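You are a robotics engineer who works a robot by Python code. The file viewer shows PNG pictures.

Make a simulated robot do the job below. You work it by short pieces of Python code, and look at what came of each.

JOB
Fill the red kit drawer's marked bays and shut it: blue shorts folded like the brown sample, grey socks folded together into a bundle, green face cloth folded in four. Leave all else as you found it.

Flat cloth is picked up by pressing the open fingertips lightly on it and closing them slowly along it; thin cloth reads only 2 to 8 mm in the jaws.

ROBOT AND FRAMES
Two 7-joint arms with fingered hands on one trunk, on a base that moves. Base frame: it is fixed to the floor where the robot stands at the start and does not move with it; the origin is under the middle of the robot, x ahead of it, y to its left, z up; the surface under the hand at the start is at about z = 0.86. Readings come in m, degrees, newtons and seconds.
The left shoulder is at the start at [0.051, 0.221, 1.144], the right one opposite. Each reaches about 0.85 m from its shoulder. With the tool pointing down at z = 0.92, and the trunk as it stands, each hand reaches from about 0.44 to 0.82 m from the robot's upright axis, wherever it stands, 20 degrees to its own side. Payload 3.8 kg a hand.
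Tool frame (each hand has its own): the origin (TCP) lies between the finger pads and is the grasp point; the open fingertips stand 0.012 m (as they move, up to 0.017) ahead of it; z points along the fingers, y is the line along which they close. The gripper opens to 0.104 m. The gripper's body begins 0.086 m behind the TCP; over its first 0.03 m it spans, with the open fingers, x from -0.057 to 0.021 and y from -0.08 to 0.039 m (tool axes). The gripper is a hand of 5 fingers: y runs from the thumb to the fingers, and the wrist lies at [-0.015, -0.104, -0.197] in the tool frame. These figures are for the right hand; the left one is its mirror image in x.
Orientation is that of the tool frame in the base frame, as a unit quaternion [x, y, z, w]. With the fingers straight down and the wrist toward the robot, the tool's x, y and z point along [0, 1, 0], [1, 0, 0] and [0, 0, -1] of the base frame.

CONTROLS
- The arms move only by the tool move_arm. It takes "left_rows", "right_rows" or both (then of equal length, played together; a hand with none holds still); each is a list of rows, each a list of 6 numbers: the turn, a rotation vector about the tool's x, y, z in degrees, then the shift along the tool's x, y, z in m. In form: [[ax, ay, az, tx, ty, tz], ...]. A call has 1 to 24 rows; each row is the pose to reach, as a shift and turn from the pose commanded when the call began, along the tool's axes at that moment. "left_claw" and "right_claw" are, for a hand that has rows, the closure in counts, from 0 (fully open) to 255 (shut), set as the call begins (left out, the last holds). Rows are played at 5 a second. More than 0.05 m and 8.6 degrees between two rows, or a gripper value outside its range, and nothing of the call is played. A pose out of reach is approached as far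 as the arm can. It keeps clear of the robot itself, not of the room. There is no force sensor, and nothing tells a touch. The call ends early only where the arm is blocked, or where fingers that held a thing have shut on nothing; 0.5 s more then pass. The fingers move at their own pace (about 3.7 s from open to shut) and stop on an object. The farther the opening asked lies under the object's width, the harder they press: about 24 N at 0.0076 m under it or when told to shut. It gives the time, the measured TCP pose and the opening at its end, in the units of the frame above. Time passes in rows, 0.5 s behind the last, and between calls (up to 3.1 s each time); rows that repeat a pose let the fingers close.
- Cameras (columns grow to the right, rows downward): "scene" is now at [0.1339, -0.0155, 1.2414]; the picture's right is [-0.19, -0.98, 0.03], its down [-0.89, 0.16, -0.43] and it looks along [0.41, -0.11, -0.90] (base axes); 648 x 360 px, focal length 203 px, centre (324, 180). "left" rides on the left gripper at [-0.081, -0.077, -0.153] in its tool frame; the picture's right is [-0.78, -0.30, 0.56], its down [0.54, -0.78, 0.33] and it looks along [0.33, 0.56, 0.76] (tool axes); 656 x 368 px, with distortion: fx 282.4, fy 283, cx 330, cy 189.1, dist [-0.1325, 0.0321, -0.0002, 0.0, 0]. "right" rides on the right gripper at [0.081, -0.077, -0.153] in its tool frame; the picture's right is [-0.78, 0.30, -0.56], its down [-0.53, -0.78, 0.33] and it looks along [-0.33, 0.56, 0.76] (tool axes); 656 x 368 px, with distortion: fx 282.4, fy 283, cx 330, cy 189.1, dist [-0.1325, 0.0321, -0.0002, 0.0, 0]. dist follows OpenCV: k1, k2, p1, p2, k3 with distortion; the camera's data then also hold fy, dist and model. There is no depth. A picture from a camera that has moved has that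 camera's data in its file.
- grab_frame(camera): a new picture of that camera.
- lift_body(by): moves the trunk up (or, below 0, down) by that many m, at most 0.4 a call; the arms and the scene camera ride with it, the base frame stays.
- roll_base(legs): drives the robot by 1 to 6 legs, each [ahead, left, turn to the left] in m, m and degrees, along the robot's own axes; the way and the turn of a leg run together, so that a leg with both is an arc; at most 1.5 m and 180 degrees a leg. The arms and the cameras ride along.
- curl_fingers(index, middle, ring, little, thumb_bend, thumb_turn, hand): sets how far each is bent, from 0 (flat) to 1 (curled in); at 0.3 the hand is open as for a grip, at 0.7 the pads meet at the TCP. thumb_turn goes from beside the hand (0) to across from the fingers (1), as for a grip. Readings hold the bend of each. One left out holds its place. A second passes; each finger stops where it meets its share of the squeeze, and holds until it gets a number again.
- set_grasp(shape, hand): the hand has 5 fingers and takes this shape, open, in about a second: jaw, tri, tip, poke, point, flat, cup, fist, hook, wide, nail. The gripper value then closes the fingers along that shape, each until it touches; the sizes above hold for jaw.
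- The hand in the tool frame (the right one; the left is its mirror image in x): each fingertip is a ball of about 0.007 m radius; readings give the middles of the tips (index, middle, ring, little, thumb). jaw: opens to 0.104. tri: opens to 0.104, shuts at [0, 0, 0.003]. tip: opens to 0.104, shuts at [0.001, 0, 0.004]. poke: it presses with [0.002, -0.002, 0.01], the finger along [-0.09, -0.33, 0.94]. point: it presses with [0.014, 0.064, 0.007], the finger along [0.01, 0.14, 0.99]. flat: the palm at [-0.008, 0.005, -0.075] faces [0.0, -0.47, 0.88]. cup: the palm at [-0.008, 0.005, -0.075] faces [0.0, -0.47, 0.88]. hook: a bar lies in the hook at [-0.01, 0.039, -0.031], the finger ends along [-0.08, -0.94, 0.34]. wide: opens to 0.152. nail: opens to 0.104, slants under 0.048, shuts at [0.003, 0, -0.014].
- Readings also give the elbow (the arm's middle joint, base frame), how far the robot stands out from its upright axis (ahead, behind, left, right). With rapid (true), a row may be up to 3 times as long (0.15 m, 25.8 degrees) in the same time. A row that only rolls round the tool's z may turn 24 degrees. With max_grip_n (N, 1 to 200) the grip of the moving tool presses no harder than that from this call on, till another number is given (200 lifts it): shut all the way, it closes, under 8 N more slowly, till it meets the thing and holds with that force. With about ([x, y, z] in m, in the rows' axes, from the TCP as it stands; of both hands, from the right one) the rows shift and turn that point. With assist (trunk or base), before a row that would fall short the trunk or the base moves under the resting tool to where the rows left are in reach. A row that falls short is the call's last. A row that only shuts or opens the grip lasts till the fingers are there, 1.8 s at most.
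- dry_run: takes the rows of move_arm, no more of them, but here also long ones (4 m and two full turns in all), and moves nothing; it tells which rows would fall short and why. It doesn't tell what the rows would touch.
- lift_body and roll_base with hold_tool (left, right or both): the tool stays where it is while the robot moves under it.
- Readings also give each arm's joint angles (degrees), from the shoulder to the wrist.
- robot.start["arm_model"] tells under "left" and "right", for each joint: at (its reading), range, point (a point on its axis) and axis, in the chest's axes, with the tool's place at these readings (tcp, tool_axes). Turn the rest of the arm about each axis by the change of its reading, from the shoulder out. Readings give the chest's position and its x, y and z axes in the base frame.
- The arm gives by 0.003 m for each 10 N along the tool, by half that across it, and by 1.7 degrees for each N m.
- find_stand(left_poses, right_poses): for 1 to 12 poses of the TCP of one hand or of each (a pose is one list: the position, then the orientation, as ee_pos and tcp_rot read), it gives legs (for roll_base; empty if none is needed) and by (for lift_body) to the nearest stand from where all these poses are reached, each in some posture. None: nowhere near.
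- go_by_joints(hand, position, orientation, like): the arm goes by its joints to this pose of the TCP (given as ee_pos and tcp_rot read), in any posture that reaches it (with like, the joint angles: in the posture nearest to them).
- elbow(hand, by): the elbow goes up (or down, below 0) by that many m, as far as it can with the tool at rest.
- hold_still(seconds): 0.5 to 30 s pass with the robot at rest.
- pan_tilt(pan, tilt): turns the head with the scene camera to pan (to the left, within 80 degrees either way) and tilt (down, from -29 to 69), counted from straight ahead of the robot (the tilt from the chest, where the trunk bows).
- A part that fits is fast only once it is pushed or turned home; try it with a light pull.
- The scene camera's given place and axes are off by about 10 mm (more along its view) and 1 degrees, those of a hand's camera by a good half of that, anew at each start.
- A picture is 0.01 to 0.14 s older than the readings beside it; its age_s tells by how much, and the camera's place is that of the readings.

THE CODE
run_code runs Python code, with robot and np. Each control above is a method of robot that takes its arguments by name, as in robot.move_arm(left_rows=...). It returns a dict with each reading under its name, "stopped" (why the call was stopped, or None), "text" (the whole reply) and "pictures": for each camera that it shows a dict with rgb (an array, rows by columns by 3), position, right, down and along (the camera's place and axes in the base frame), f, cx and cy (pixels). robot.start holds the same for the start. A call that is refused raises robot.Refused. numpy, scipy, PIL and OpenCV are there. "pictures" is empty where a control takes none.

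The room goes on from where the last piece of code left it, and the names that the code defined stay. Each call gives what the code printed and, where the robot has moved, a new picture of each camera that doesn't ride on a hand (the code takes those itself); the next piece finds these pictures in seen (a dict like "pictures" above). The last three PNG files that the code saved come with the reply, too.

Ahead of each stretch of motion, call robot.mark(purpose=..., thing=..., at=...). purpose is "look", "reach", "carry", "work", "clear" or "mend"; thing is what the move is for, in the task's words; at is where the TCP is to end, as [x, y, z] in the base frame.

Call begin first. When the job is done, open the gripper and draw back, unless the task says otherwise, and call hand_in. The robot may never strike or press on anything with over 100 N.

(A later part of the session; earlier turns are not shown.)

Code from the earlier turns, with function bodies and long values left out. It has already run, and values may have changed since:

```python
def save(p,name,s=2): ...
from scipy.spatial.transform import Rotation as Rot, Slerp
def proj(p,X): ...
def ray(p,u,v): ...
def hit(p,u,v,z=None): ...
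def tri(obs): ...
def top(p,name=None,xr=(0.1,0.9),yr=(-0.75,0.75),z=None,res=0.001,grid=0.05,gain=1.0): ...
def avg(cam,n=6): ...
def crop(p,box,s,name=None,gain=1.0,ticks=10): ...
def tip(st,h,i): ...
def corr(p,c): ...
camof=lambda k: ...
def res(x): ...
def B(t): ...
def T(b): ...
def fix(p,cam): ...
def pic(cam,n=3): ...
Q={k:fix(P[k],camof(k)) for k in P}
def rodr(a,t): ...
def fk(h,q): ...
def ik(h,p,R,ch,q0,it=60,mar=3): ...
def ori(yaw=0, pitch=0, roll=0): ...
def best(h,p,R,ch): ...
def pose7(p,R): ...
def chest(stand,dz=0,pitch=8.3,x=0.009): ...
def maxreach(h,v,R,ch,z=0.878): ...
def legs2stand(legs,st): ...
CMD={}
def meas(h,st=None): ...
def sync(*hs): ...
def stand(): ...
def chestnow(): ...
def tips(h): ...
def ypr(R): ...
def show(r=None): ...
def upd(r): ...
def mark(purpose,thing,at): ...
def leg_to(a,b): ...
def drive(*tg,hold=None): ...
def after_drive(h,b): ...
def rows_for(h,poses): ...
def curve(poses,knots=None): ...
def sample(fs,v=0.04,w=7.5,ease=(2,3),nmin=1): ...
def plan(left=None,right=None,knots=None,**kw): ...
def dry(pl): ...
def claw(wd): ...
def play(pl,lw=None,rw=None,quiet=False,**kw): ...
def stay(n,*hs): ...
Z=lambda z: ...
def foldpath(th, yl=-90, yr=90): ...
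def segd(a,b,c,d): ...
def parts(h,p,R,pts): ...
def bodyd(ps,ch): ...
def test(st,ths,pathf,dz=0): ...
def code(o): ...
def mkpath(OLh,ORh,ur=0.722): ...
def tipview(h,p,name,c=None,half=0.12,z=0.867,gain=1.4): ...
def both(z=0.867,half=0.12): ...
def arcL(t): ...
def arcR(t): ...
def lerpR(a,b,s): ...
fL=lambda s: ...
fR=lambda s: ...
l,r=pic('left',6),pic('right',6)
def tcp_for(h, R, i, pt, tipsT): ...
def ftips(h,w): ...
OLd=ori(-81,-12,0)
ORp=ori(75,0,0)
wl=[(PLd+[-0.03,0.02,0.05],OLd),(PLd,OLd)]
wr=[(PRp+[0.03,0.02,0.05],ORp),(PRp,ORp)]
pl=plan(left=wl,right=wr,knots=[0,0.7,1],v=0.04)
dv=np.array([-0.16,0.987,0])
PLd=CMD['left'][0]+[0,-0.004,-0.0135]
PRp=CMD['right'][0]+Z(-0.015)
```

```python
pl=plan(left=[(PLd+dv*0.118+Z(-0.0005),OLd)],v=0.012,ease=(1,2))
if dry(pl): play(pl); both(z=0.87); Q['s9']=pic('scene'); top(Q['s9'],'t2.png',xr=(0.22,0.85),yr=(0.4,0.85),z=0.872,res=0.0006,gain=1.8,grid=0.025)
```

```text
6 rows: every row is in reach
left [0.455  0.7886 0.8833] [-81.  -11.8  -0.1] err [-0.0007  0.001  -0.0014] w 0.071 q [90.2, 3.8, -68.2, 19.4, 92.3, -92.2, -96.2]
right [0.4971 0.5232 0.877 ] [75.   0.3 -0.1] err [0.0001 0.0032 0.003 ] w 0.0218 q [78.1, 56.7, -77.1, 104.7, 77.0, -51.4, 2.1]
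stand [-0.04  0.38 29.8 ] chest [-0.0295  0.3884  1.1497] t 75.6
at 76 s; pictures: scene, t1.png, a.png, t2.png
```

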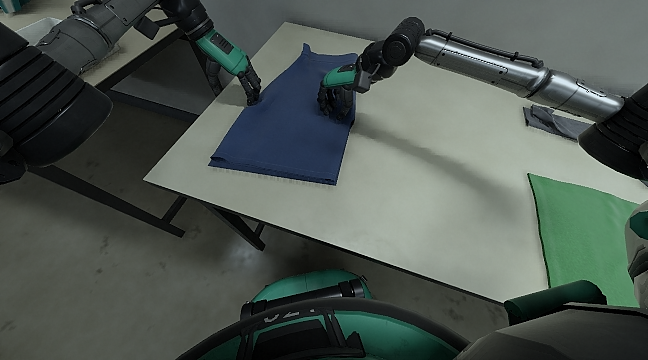

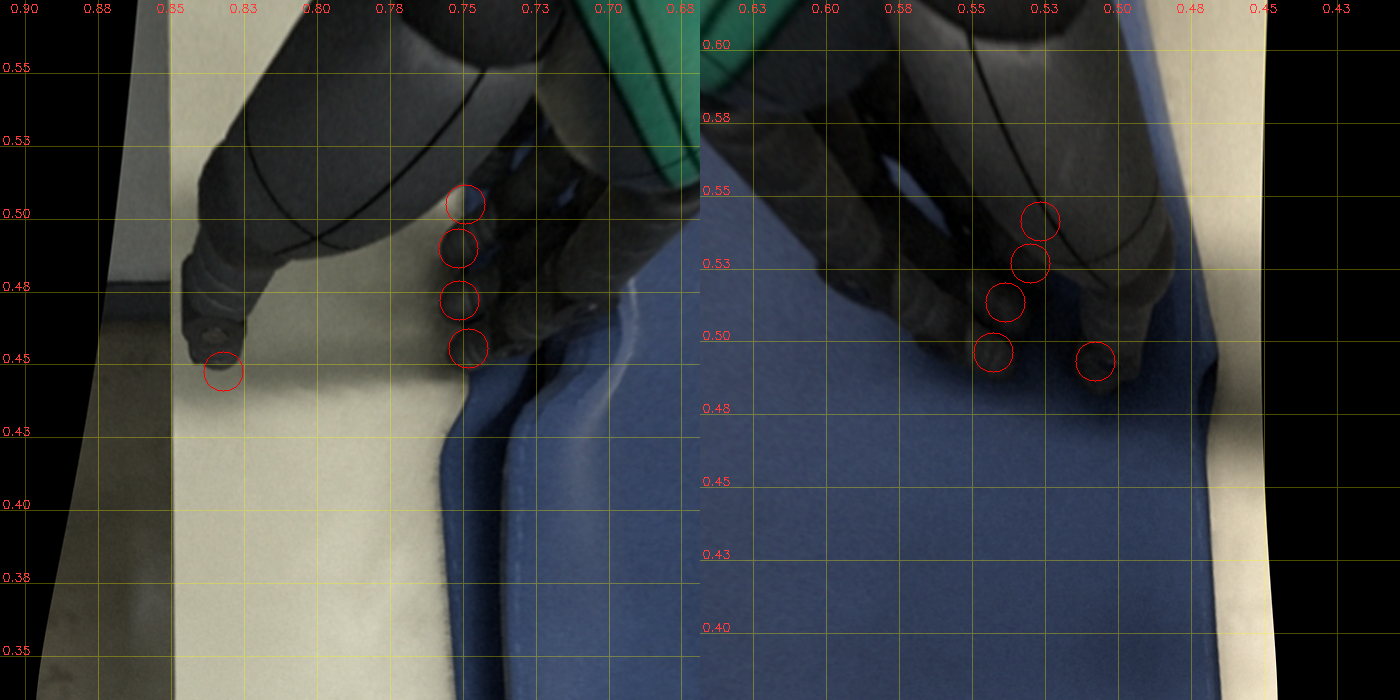

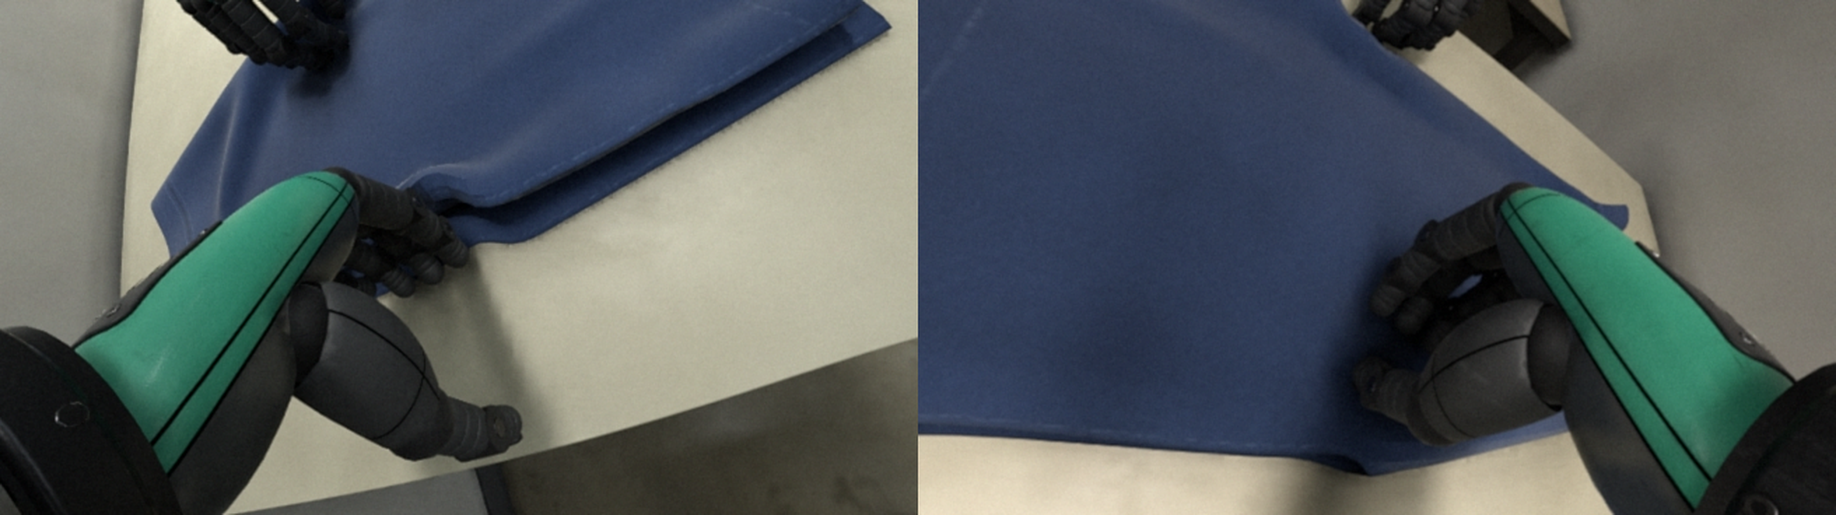

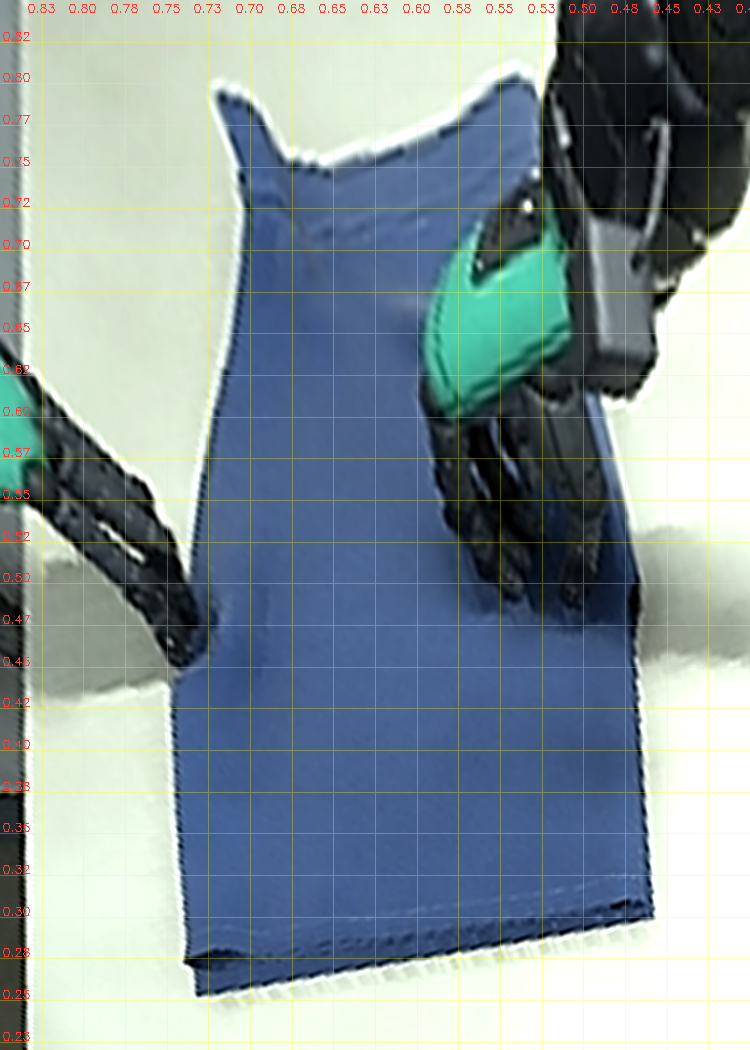

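```python
crop(l,(400,0,600,210),5,'a.png',1.6)
def torob(X,st=(-0.04,0.382,29.8)): return Rot.from_euler('z',-st[2],degrees=True).apply(np.array(X)-[st[0],st[1],0])
AX=np.radians(9); a_=np.array([np.cos(AX),np.sin(AX),0]); b_=np.array([-np.sin(AX),np.cos(AX),0])
WL=np.array([0.706,0.668,0.876]); WR=np.array([0.724,0.553,0.876])
def f2(th):
    t=th*np.pi; d=-a_*0.19*(1-np.cos(t))+Z(0.18*np.sin(t))
    return (WL+d,ori(9-14,3,-14)),(WR+d,ori(9+14,3,14))
for hd in (5,12,20):
    for u in (-0.02,0.01):
        s=''
        for v in (0.40,0.44,0.48):
            o=test((u,v,hd),[0,0.17,0.35],f2); s+=' %.2f:%s(x%.2f e%d %d)'%(v,code(o),min(a[4] for a in o),min(a[5][3] for a in o),min(a[6][3] for a in o))
        print(hd,u,s)
```

```text
5 -0.02  0.40:RRx(x0.02 e37 5) 0.44:Rxx(x0.02 e42 5) 0.48:Rxx(x0.02 e44 10)
5 0.01  0.40:Rxx(x0.02 e55 10) 0.44:xxx(x0.02 e58 29) 0.48:xxx(x0.02 e60 41)
12 -0.02  0.40:Lxx(x0.02 e10 10) 0.44:Lxx(x0.02 e10 28) 0.48:xxx(x0.02 e10 40)
12 0.01  0.40:xxx(x0.02 e39 39) 0.44:xxx(x0.02 e43 49) 0.48:xxx(x0.02 e45 56)
20 -0.02  0.40:LLx(x0.02 e10 42) 0.44:LLx(x0.02 e5 51) 0.48:Lxx(x0.02 e5 57)
20 0.01  0.40:Lxx(x0.02 e10 57) 0.44:Lxx(x0.02 e10 64) 0.48:Lxx(x0.02 e10 69)
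at 76 s; pictures: a.png
```

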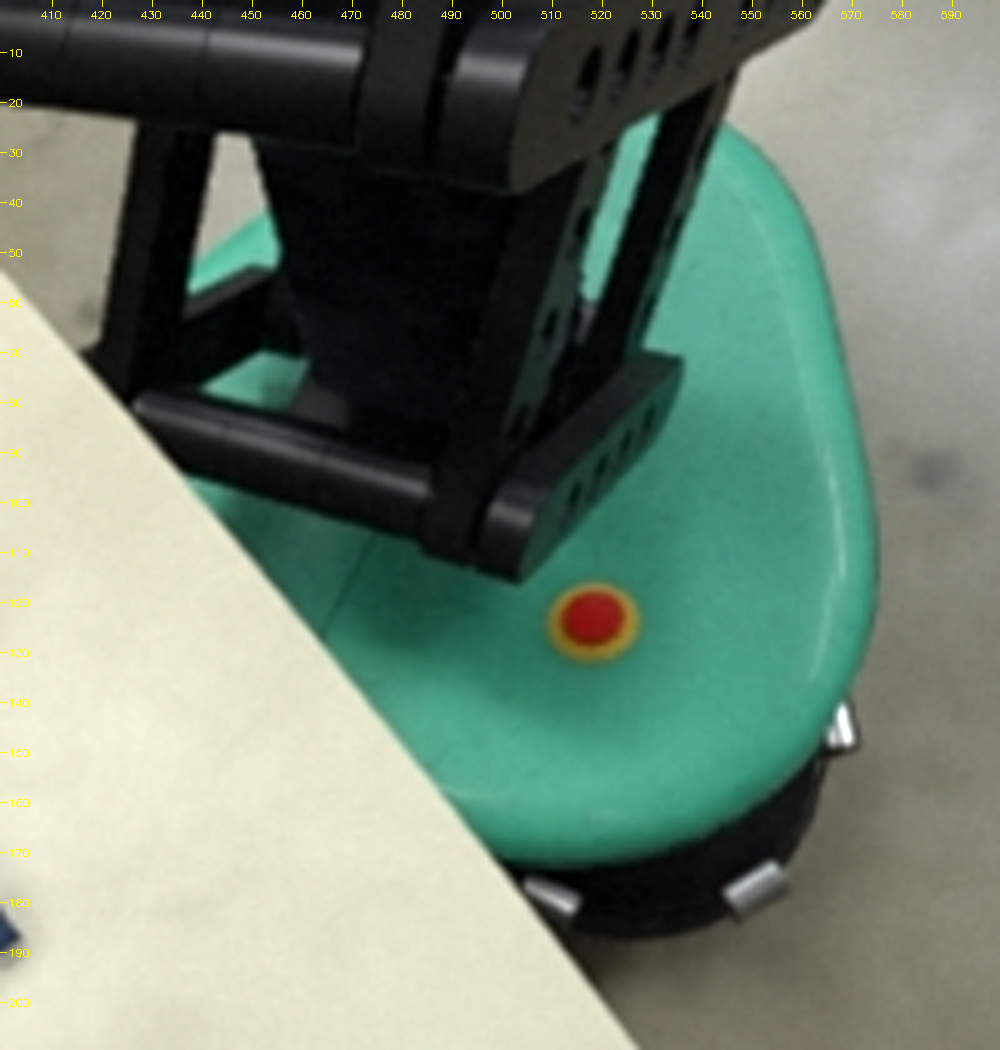

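```python
for z in (0.2,0.3):
    print(z,[tuple(torob(hit(l,u,v,z))[:2].round(2).tolist()) for u,v in((545,25),(560,42),(570,80),(575,112),(568,140),(545,165),(515,172),(500,171),(440,54))])
print([tuple(torob(hit(l,u,v,0.03))[:2].round(2).tolist()) for u,v in((563,160),(550,180),(527,187),(510,183))])
print('leg',hit(Q['s9'],261,249,0.0),hit(Q['s9'],265,244,0.0))
```

```text
0.2 [(-0.3, 0.07), (-0.24, 0.14), (-0.12, 0.21), (-0.03, 0.26), (0.05, 0.28), (0.15, 0.26), (0.2, 0.19), (0.22, 0.15), (-0.11, -0.22)]
0.3 [(-0.21, 0.09), (-0.17, 0.15), (-0.06, 0.22), (0.02, 0.26), (0.1, 0.28), (0.18, 0.26), (0.23, 0.2), (0.24, 0.17), (-0.05, -0.17)]
[(0.05, 0.3), (0.13, 0.29), (0.19, 0.24), (0.2, 0.18)]
leg [0.2218 0.7967 0.    ] [0.2549 0.7876 0.    ]
at 76 s; pictures: none, as the robot has not moved
```

```python
def pre(pose,b):   # pose now that becomes `pose` after driving to stand b
    a=stand(); Rr=Rot.from_euler('z',a[2]-b[2],degrees=True)
    return Rr.apply(np.array(pose[0])-[b[0],b[1],0])+[a[0],a[1],0], Rr*pose[1]
Sc=(0.01,0.44,10)
OL=ori(9-18,3,-15); OR=ori(9+18,3,15)
hl=pre((WL+[-0.02,0.01,0.08],OL),Sc); hr=pre((WR+[-0.02,-0.015,0.08],OR),Sc); print(hl[0],hr[0])
pL,pR=CMD['left'][0],CMD['right'][0]
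wl=[(pL+[-0.012,0.014,0.008],OLd),(pL+[-0.015,0.02,0.05],ori(-72,-8,0)),hl]
wr=[(pR+[0,0.002,0.012],ORp),(pR+[0.003,0.01,0.05],ORp),hr]
pl=plan(left=wl,right=wr,knots=[0,0.12,0.3,1],v=0.04)
if dry(pl):
    mark('clear','blue shorts',hl[0])
    r=play(pl,lw=0.05,rw=0.05)
    Q['s9']=pic('scene'); top(Q['s9'],'t2.png',xr=(0.22,0.85),yr=(0.4,0.85),z=0.872,res=0.0006,gain=1.8,grid=0.025)
    if not r['stopped']:
        mark('reach','blue shorts',WL+[-0.02,0.01,0.08]); drive(Sc); both(z=0.874)
```

```text
[0.5159 0.8333 0.956 ] [0.5803 0.7077 0.956 ]
15 rows: every row is in reach
left [0.5152 0.8352 0.9537] [ 10.7   3.1 -15.3] err [-0.0007  0.0019 -0.0023] w 0.0483 q [85.4, 28.9, -66.6, 59.2, 79.9, -56.7, 10.3]
right [0.5795 0.7096 0.9546] [46.9  2.7 14.9] err [-0.0008  0.0019 -0.0014] w 0.0501 q [88.7, 19.9, -73.3, 59.4, 73.3, -54.7, 25.5]
stand [-0.04  0.38 29.8 ] chest [-0.029   0.3884  1.1499] t 79.9
left [0.6865 0.6797 0.9531] [ -9.2   3.  -15.2] err [0. 0. 0.] w 0.0483 q [85.4, 28.9, -66.6, 59.2, 79.9, -56.7, 10.3]
right [0.7044 0.5395 0.9544] [26.9  2.8 14.9] err [0. 0. 0.] w 0.0501 q [88.7, 19.9, -73.3, 59.3, 73.3, -54.8, 25.4]
stand [0.01  0.447 9.8  ] chest [0.0229 0.4446 1.1499] t 81.8
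at 82 s; pictures: scene, t2.png, t1.png, a.png
```

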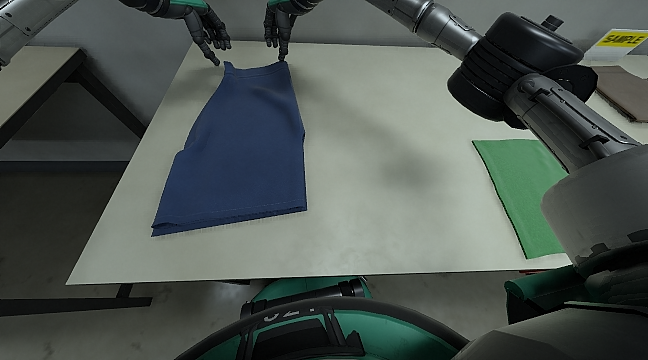

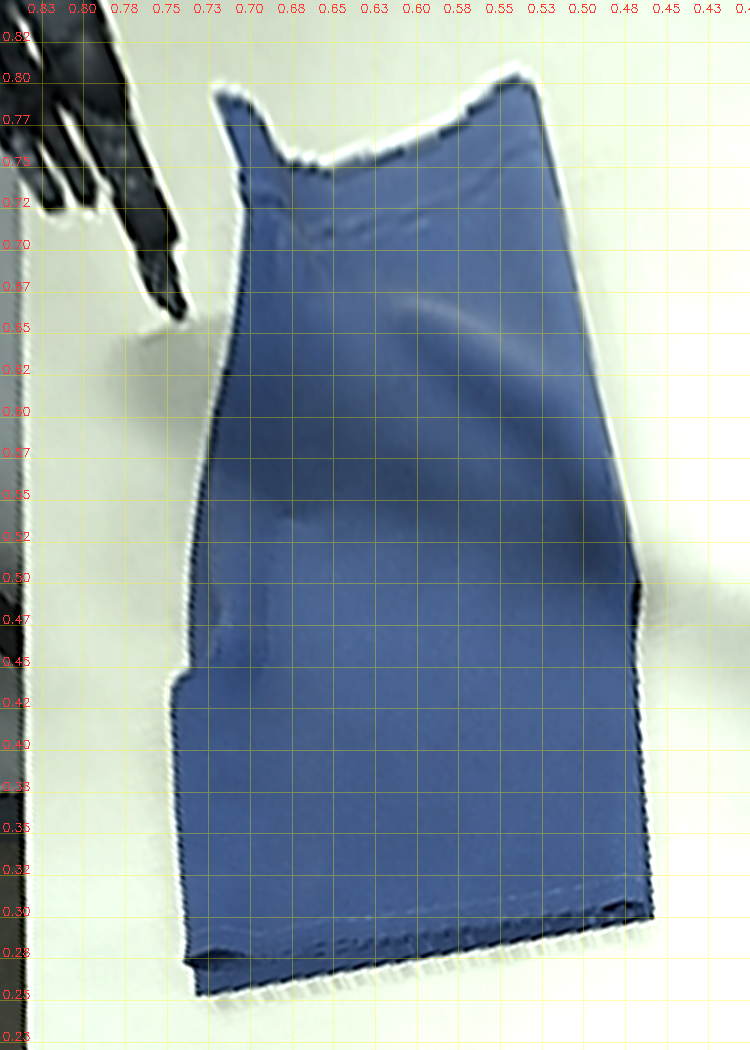

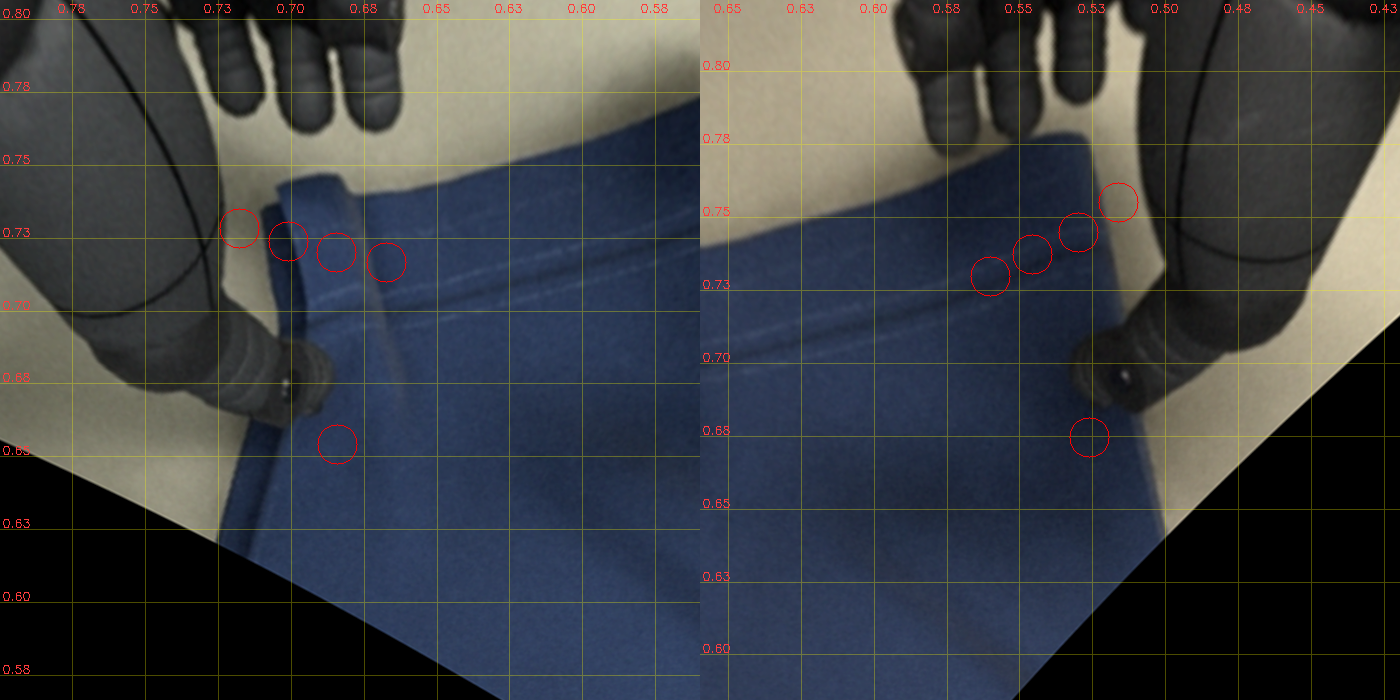

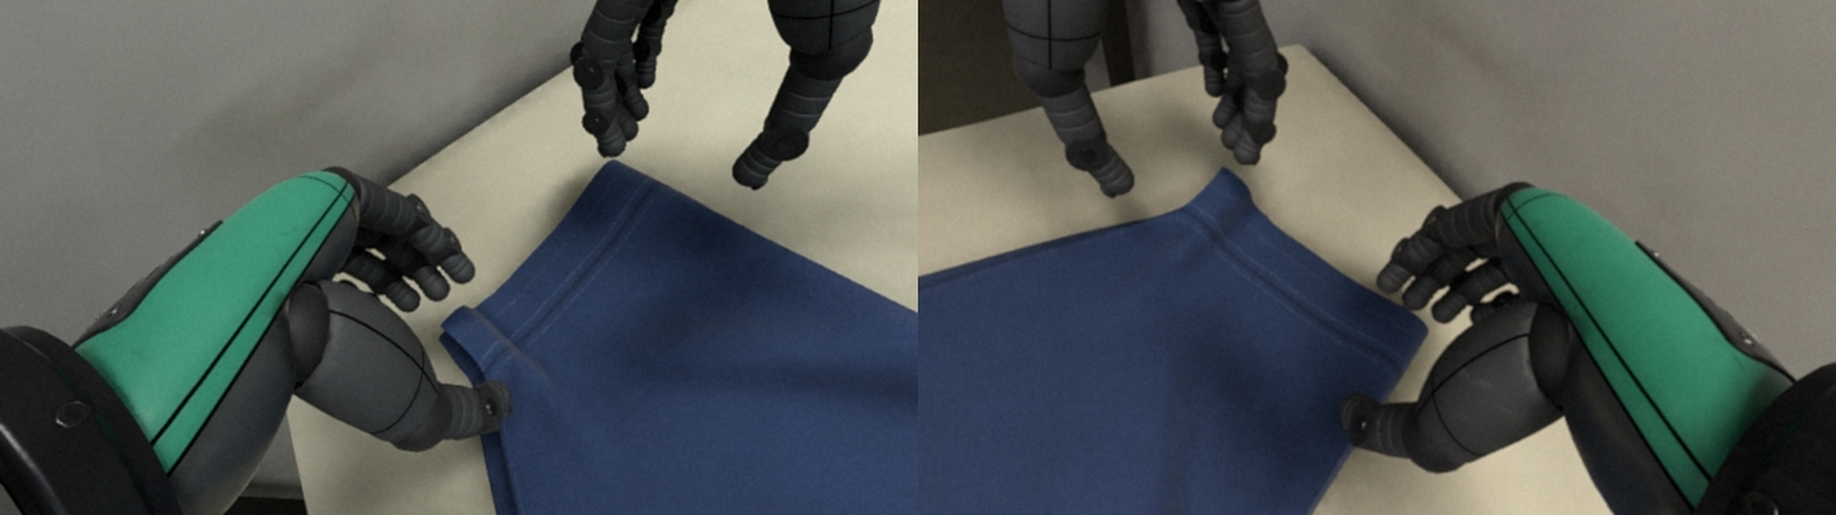

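```python
WL=np.array([0.694,0.668,0.875]); WR=np.array([0.719,0.551,0.875])
pl=plan(left=[(WL+Z(0.02),OL),(WL,OL)],right=[(WR+Z(0.02),OR),(WR,OR)],knots=[0,0.6,1],v=0.02,ease=(1,4))
if dry(pl):
    mark('reach','blue shorts',WL)
    play(pl); print(tips('left'),tips('right')); both(z=0.87)
```

```text
6 rows: every row is in reach
left [0.6928 0.6674 0.8804] [ -9.2   3.6 -15. ] err [-0.0012 -0.0006  0.0054] w 0.0496 q [78.9, 24.8, -66.7, 53.8, 77.7, -49.4, 6.9]
right [0.7174 0.5513 0.8792] [27.   3.2 14.7] err [-0.0016  0.0003  0.0042] w 0.0504 q [82.5, 13.4, -72.9, 47.7, 72.0, -46.7, 18.8]
stand [0.01  0.447 9.8  ] chest [0.0203 0.444  1.15  ] t 83.4
[[0.7226 0.6548 0.8805]
 [0.7264 0.6719 0.8758]
 [0.73   0.6886 0.8755]
 [0.7345 0.7053 0.8832]
 [0.6606 0.6717 0.8754]] [[0.7426 0.5718 0.878 ]
 [0.7506 0.5576 0.8751]
 [0.7579 0.5416 0.8738]
 [0.7679 0.5278 0.8822]
 [0.6876 0.5376 0.8748]]
at 83 s; pictures: scene, t1.png, a.png
```

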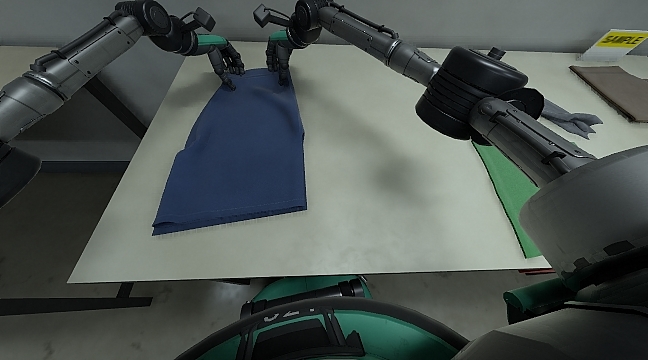

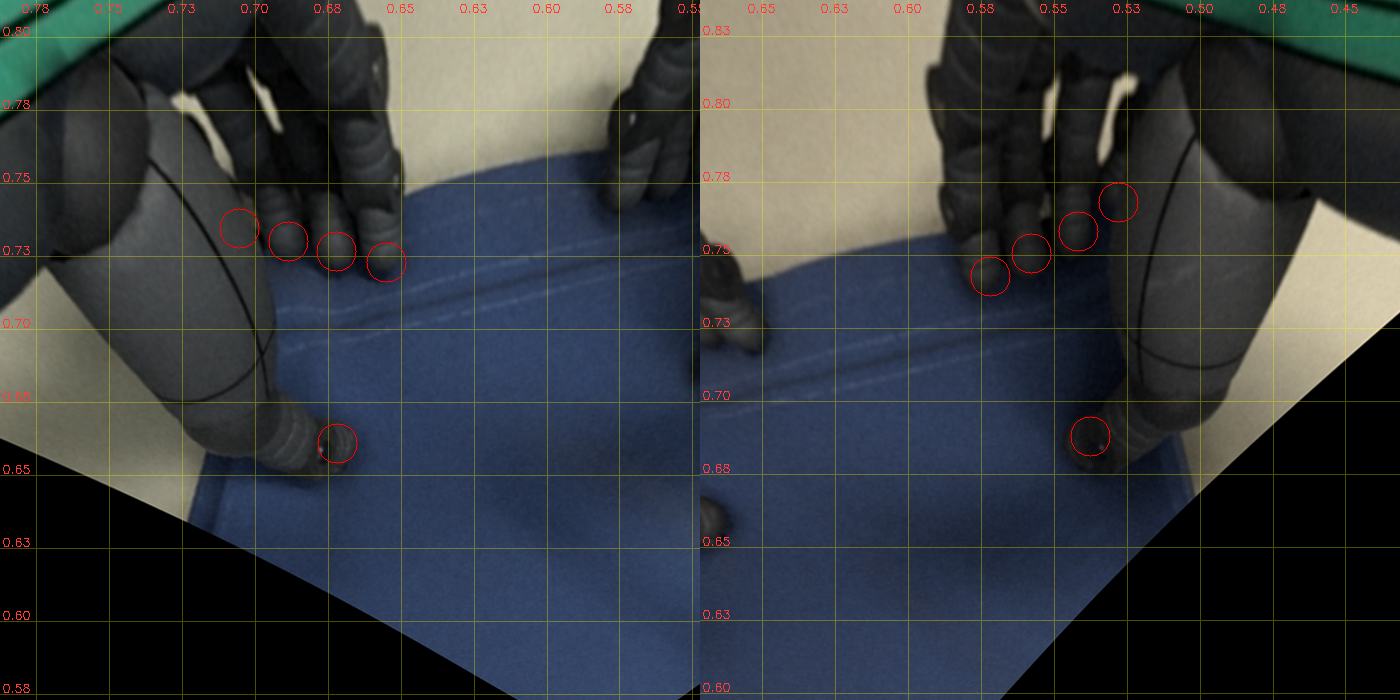

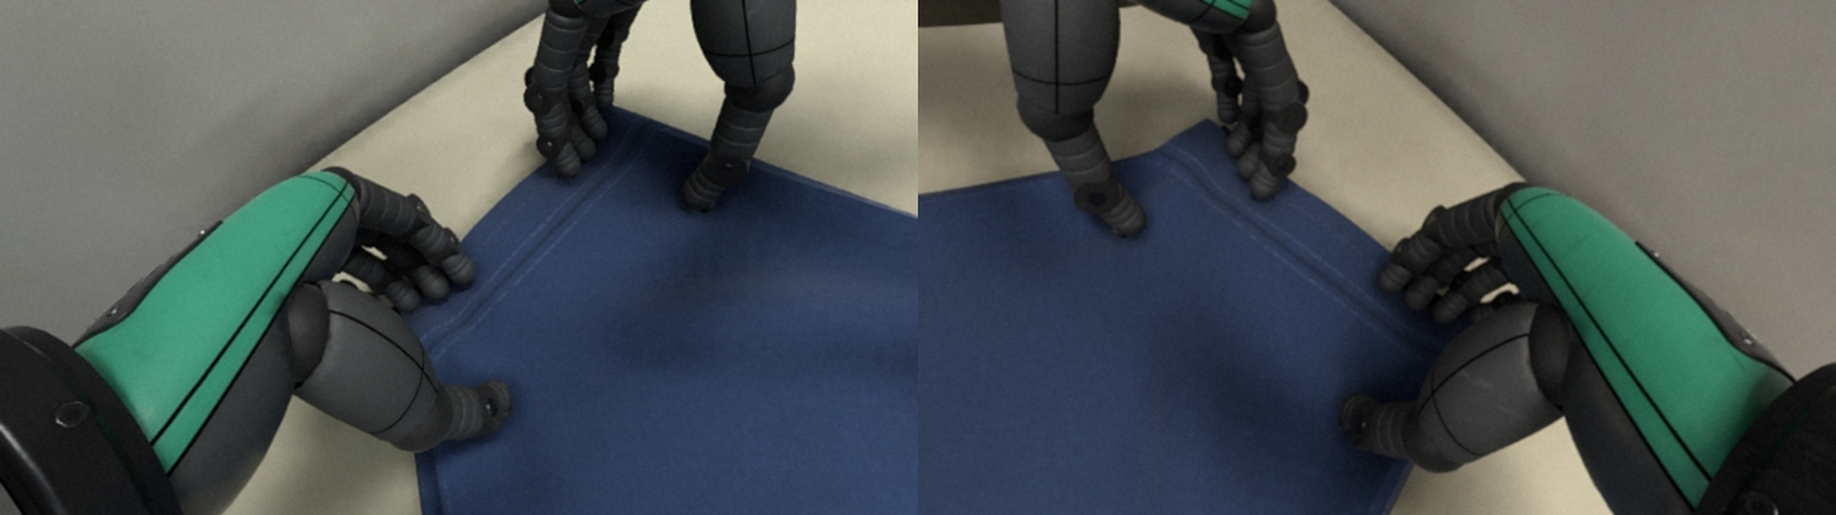

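```python
fr=np.array([0.12,0.25,0.38,0.5,0.63,0.76,0.88,1,1,1,1]); pit=[3.3,3.7,4.2,4.8,5.5,6.5,7.5,8,8,8,8]
pl={'left':[(WL+Z(0.0015)+f*(-0.022*a_-0.005*b_),ori(-9,p,-15)) for f,p in zip(fr,pit)],'right':[(WR+Z(0.001)+f*(-0.022*a_+0.005*b_),ori(27,p,15)) for f,p in zip(fr,pit)]}
play(pl,lw=0,rw=0); print(tips('left'),tips('right'))
W0L,W0R=CMD['left'][0].copy(),CMD['right'][0].copy(); OL,OR=CMD['left'][1],CMD['right'][1]
RA=0.19
def d2(t): return -a_*RA*(1-np.cos(t))+Z(0.185*np.sin(t))
t1=np.radians(25)
mark('work','blue shorts',W0L+d2(np.radians(62)))
play(plan(left=lambda s:(W0L+d2(s*t1)+0.003*s*b_,OL),right=lambda s:(W0R+d2(s*t1)-0.003*s*b_,OR),v=0.025,ease=(3,1))); both(z=0.87);
```

```text
left [0.6727 0.6581 0.8828] [ -9.3   8.7 -15. ] err [-0.0004 -0.0015  0.0063] w 0.0 q [76.1, 32.7, -69.0, 68.6, 73.2, -43.2, 15.6]
right [0.6953 0.5537 0.882 ] [27.3  8.5 15.1] err [-0.0012  0.0012  0.006 ] w 0.0006 q [80.8, 21.6, -76.7, 63.8, 65.0, -41.5, 30.7]
stand [0.01  0.447 9.8  ] chest [0.0204 0.4438 1.1502] t 86.0
[[0.6751 0.6506 0.8812]
 [0.6831 0.6664 0.8765]
 [0.6854 0.6838 0.8758]
 [0.6818 0.7019 0.8837]
 [0.6567 0.6601 0.876 ]] [[0.6962 0.5616 0.8792]
 [0.707  0.5497 0.8755]
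 [0.7116 0.5314 0.8744]
 [0.7162 0.5165 0.8831]
 [0.6798 0.5473 0.8755]]
left [0.6533 0.6582 0.9547] [ -9.2   8.2 -15.2] err [-0.0017 -0.0016  0.    ] w 0.0 q [80.5, 37.4, -66.1, 78.2, 72.6, -51.9, 21.6]
right [0.6775 0.548  0.9545] [27.2  8.1 15.1] err [-0.0019  0.0012  0.0003] w 0.0 q [85.5, 26.2, -73.5, 73.9, 65.0, -50.8, 35.4]
stand [0.01  0.447 9.8  ] chest [0.022  0.4447 1.1501] t 87.7
at 88 s; pictures: scene, t1.png, a.png
```

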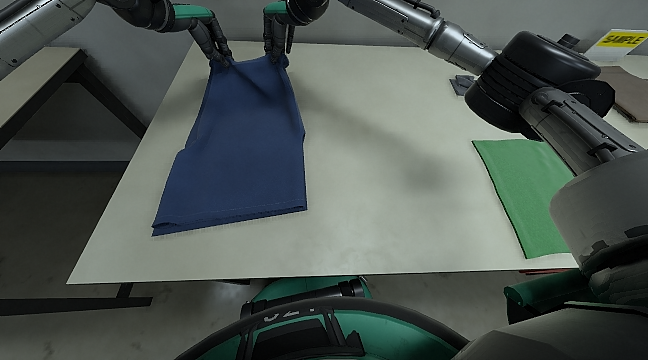

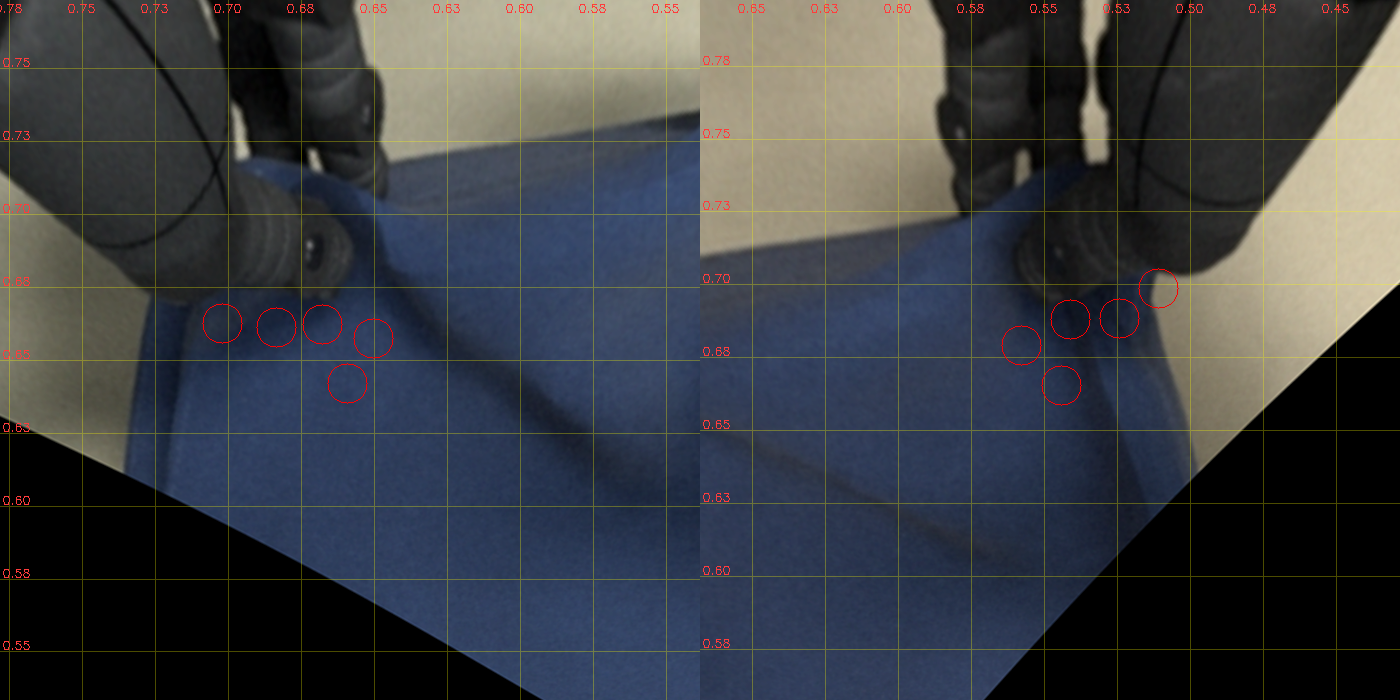

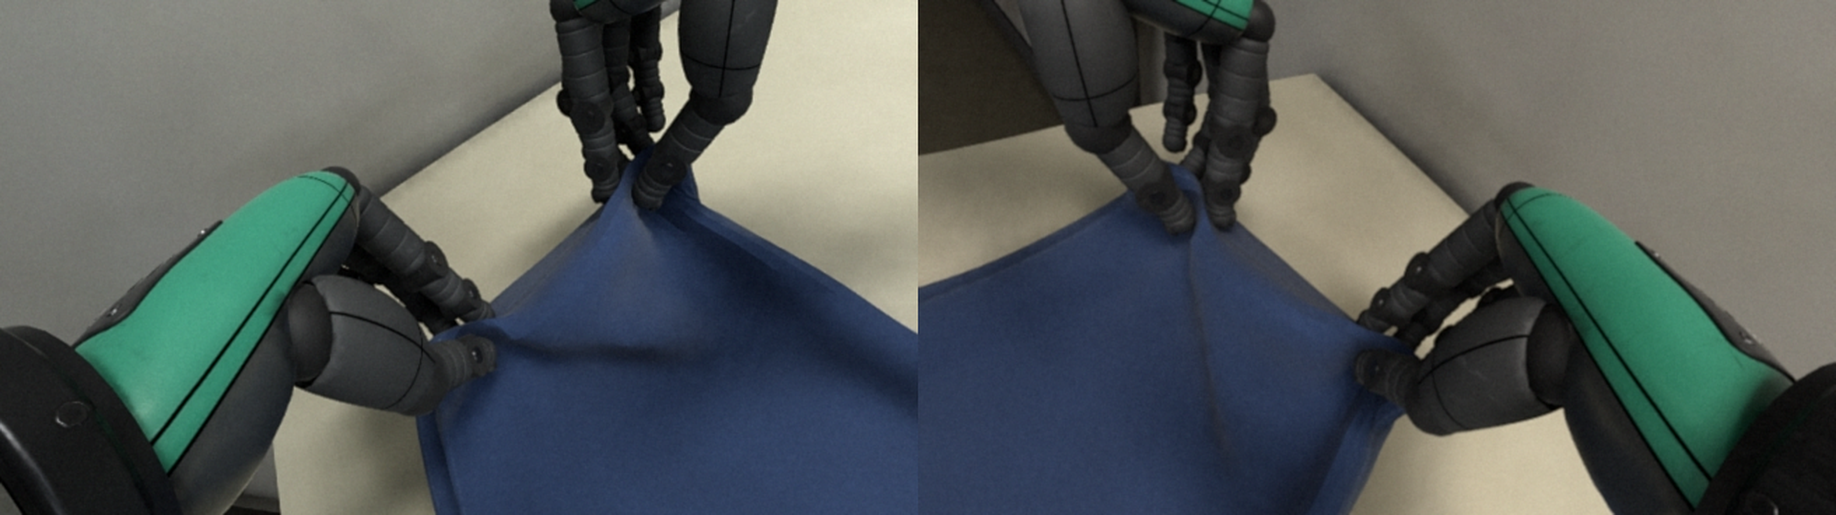

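```python
RA=0.183; H=0.172
def d2(t): return -a_*RA*(1-np.cos(t))+Z(H*np.sin(t))
t2=np.arccos(0.085/RA); sL,sR=CMD['left'][0],CMD['right'][0]
eL,eR=sL-(W0L+d2(t1)+0.003*b_),sR-(W0R+d2(t1)-0.003*b_)
OLm,ORm=ori(-9,14,-15),ori(27,14,15)
pl=plan(left=lambda s:(W0L+d2(t1+s*(t2-t1))+(0.003+0.002*s)*b_+eL*(1-s),lerpR(OL,OLm,s)),right=lambda s:(W0R+d2(t1+s*(t2-t1))-(0.003+0.002*s)*b_+eR*(1-s),lerpR(OR,ORm,s)),v=0.03,ease=(2,2))
if dry(pl):
    r=play(pl)
    if not r['stopped']:
        s=stand(); mark('work','blue shorts',W0L+d2(np.pi-t2))
        drive((s[0]-0.17*a_[0],s[1]-0.17*a_[1],s[2])); both(); print(W0L+d2(np.pi-t2)+0.005*b_)
        Q['s9']=pic('scene'); save(Q['s9'],'b.png')
```

```text
5 rows: every row is in reach
left [0.5747 0.6475 1.0288] [ -8.9  14.  -15.3] err [-0.0008 -0.0017 -0.    ] w 0.0 q [81.5, 52.5, -63.0, 105.3, 68.4, -54.5, 36.9]
right [0.599  0.5343 1.0281] [27.3 14.3 15.1] err [-0.0015  0.0021 -0.0002] w 0.0 q [88.0, 39.0, -71.2, 102.0, 57.3, -57.1, 52.2]
stand [0.01  0.447 9.8  ] chest [0.0224 0.4443 1.1493] t 89.2
left [0.408  0.6214 1.0287] [ -9.1  14.  -15.1] err [0. 0. 0.] w 0.0 q [81.6, 52.5, -63.0, 105.3, 68.4, -54.6, 36.8]
right [0.4323 0.5076 1.0281] [27.2 14.2 15.2] err [0. 0. 0.] w 0.0 q [88.0, 39.0, -71.2, 102.0, 57.4, -57.2, 52.1]
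stand [-0.154  0.415 10.   ] chest [-0.1439  0.4183  1.1494] t 91.4
[0.4076 0.6226 1.0288]
at 92 s; pictures: scene, t1.png, a.png, b.png
```

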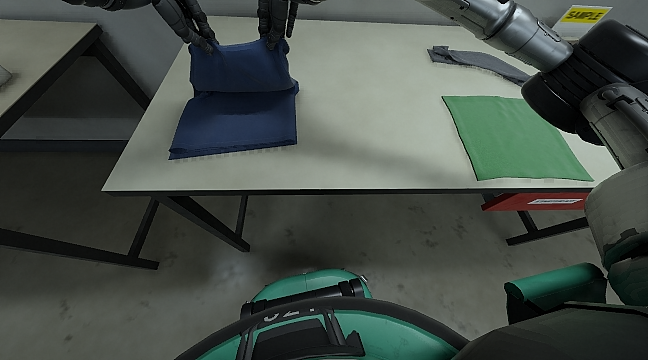

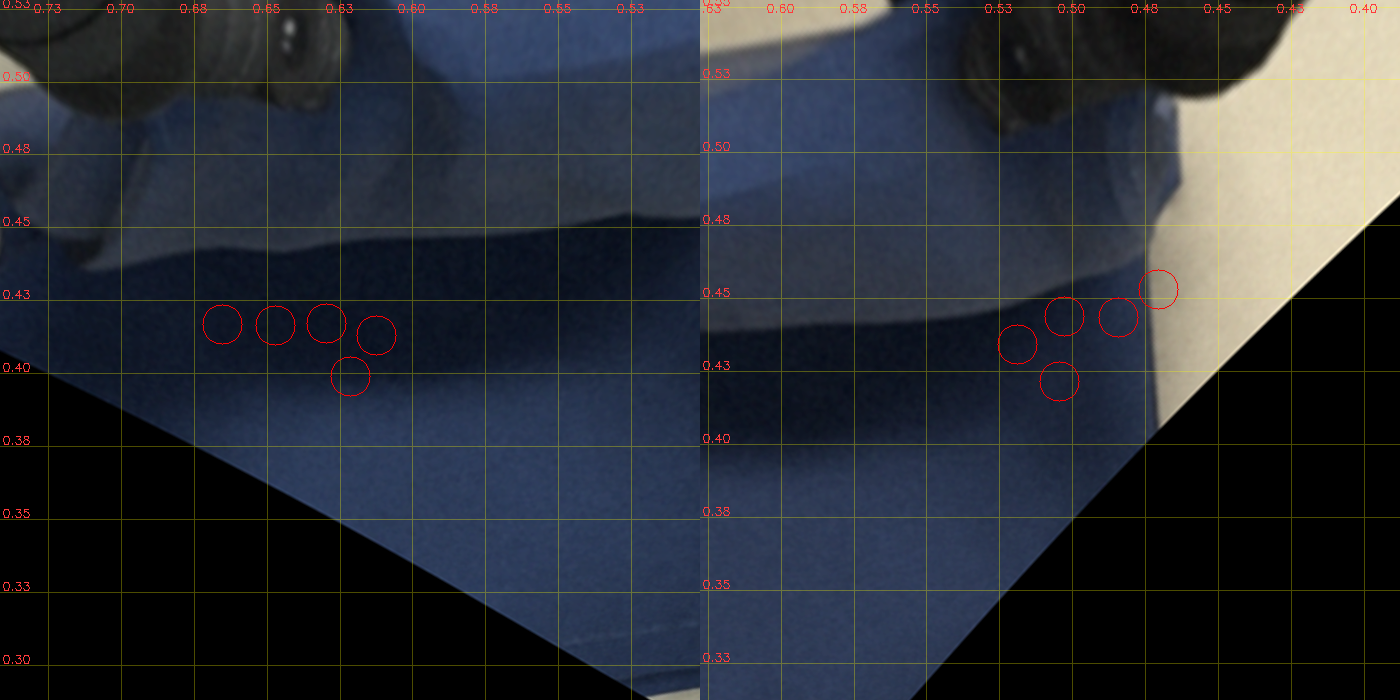

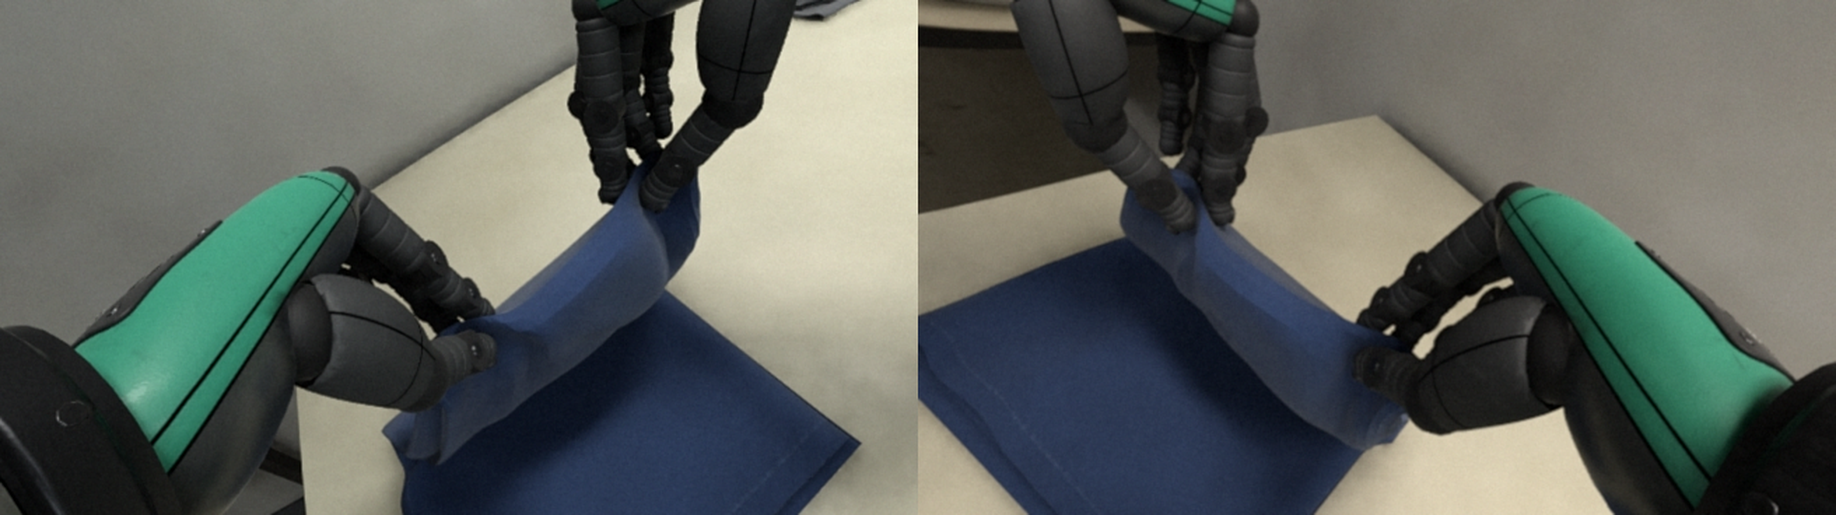

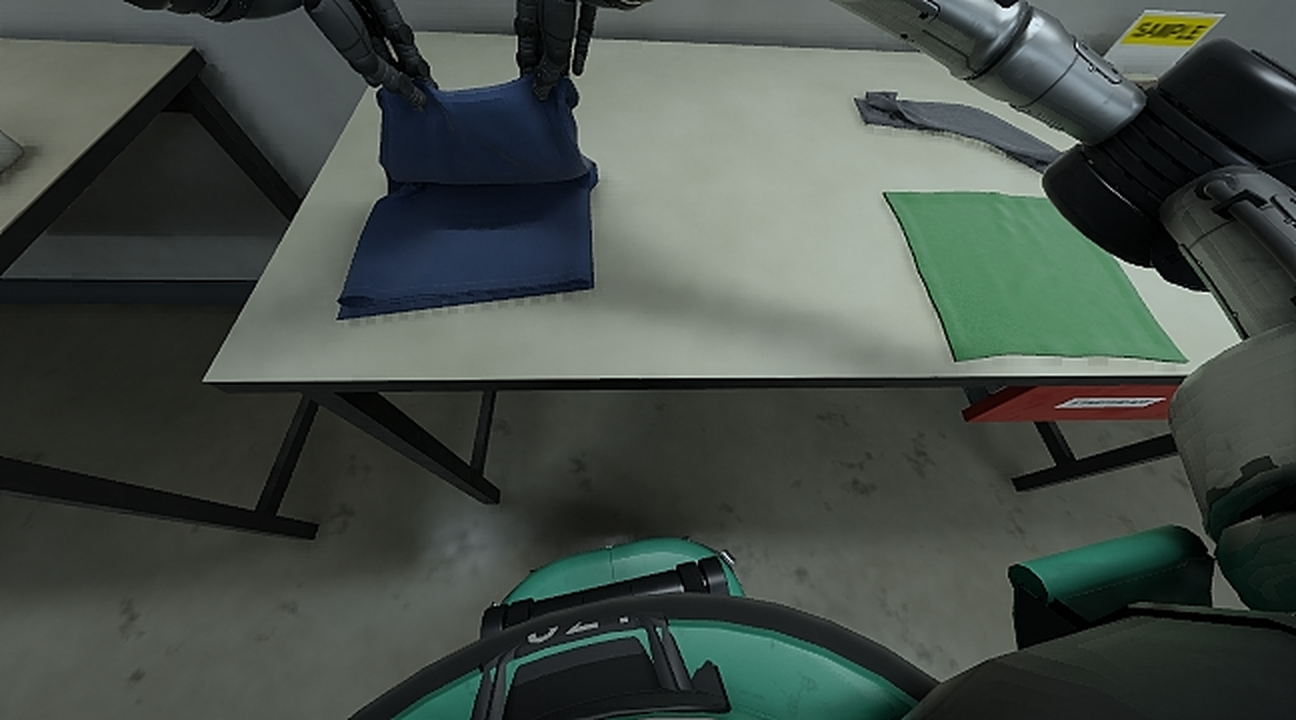

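```python
t3=np.pi-t2; t4=np.pi-np.radians(6)
sL,sR=CMD['left'][0],CMD['right'][0]
eL,eR=sL-(W0L+d2(t3)+0.005*b_),sR-(W0R+d2(t3)-0.005*b_)
OLe,ORe=ori(-7,22,-13),ori(25,22,13)
pl=plan(left=lambda s:(W0L+d2(t3+s*(t4-t3))+0.005*b_+eL*(1-s),lerpR(OLm,OLe,s)),right=lambda s:(W0R+d2(t3+s*(t4-t3))-0.005*b_+eR*(1-s),lerpR(ORm,ORe,s)),v=0.028,ease=(2,3))
print(pl['left'][-1][0],pl['right'][-1][0])
if dry(pl):
    mark('work','blue shorts',pl['left'][-1][0])
    play(pl); both(z=0.875);  Q['s9']=pic('scene'); top(Q['s9'],'t2.png',xr=(0.15,0.65),yr=(0.35,0.85),z=0.875,res=0.0006,gain=1.8,grid=0.025)
```

```text
[0.3118 0.6075 0.8945] [0.3368 0.4905 0.894 ]
8 rows: every row is in reach
left [0.3102 0.6053 0.898 ] [ -7.2  22.3 -13. ] err [-0.0015 -0.0021  0.0035] w 0.0 q [56.6, 67.4, -67.4, 129.6, 23.4, -39.3, 67.4]
right [0.3343 0.4916 0.8976] [25.3 22.2 13.2] err [-0.0025  0.0012  0.0036] w 0.0 q [66.8, 48.7, -78.6, 125.5, 14.5, -54.5, 78.0]
stand [-0.154  0.415 10.   ] chest [-0.1461  0.418   1.1497] t 94.2
at 94 s; pictures: scene, t1.png, a.png, t2.png
```

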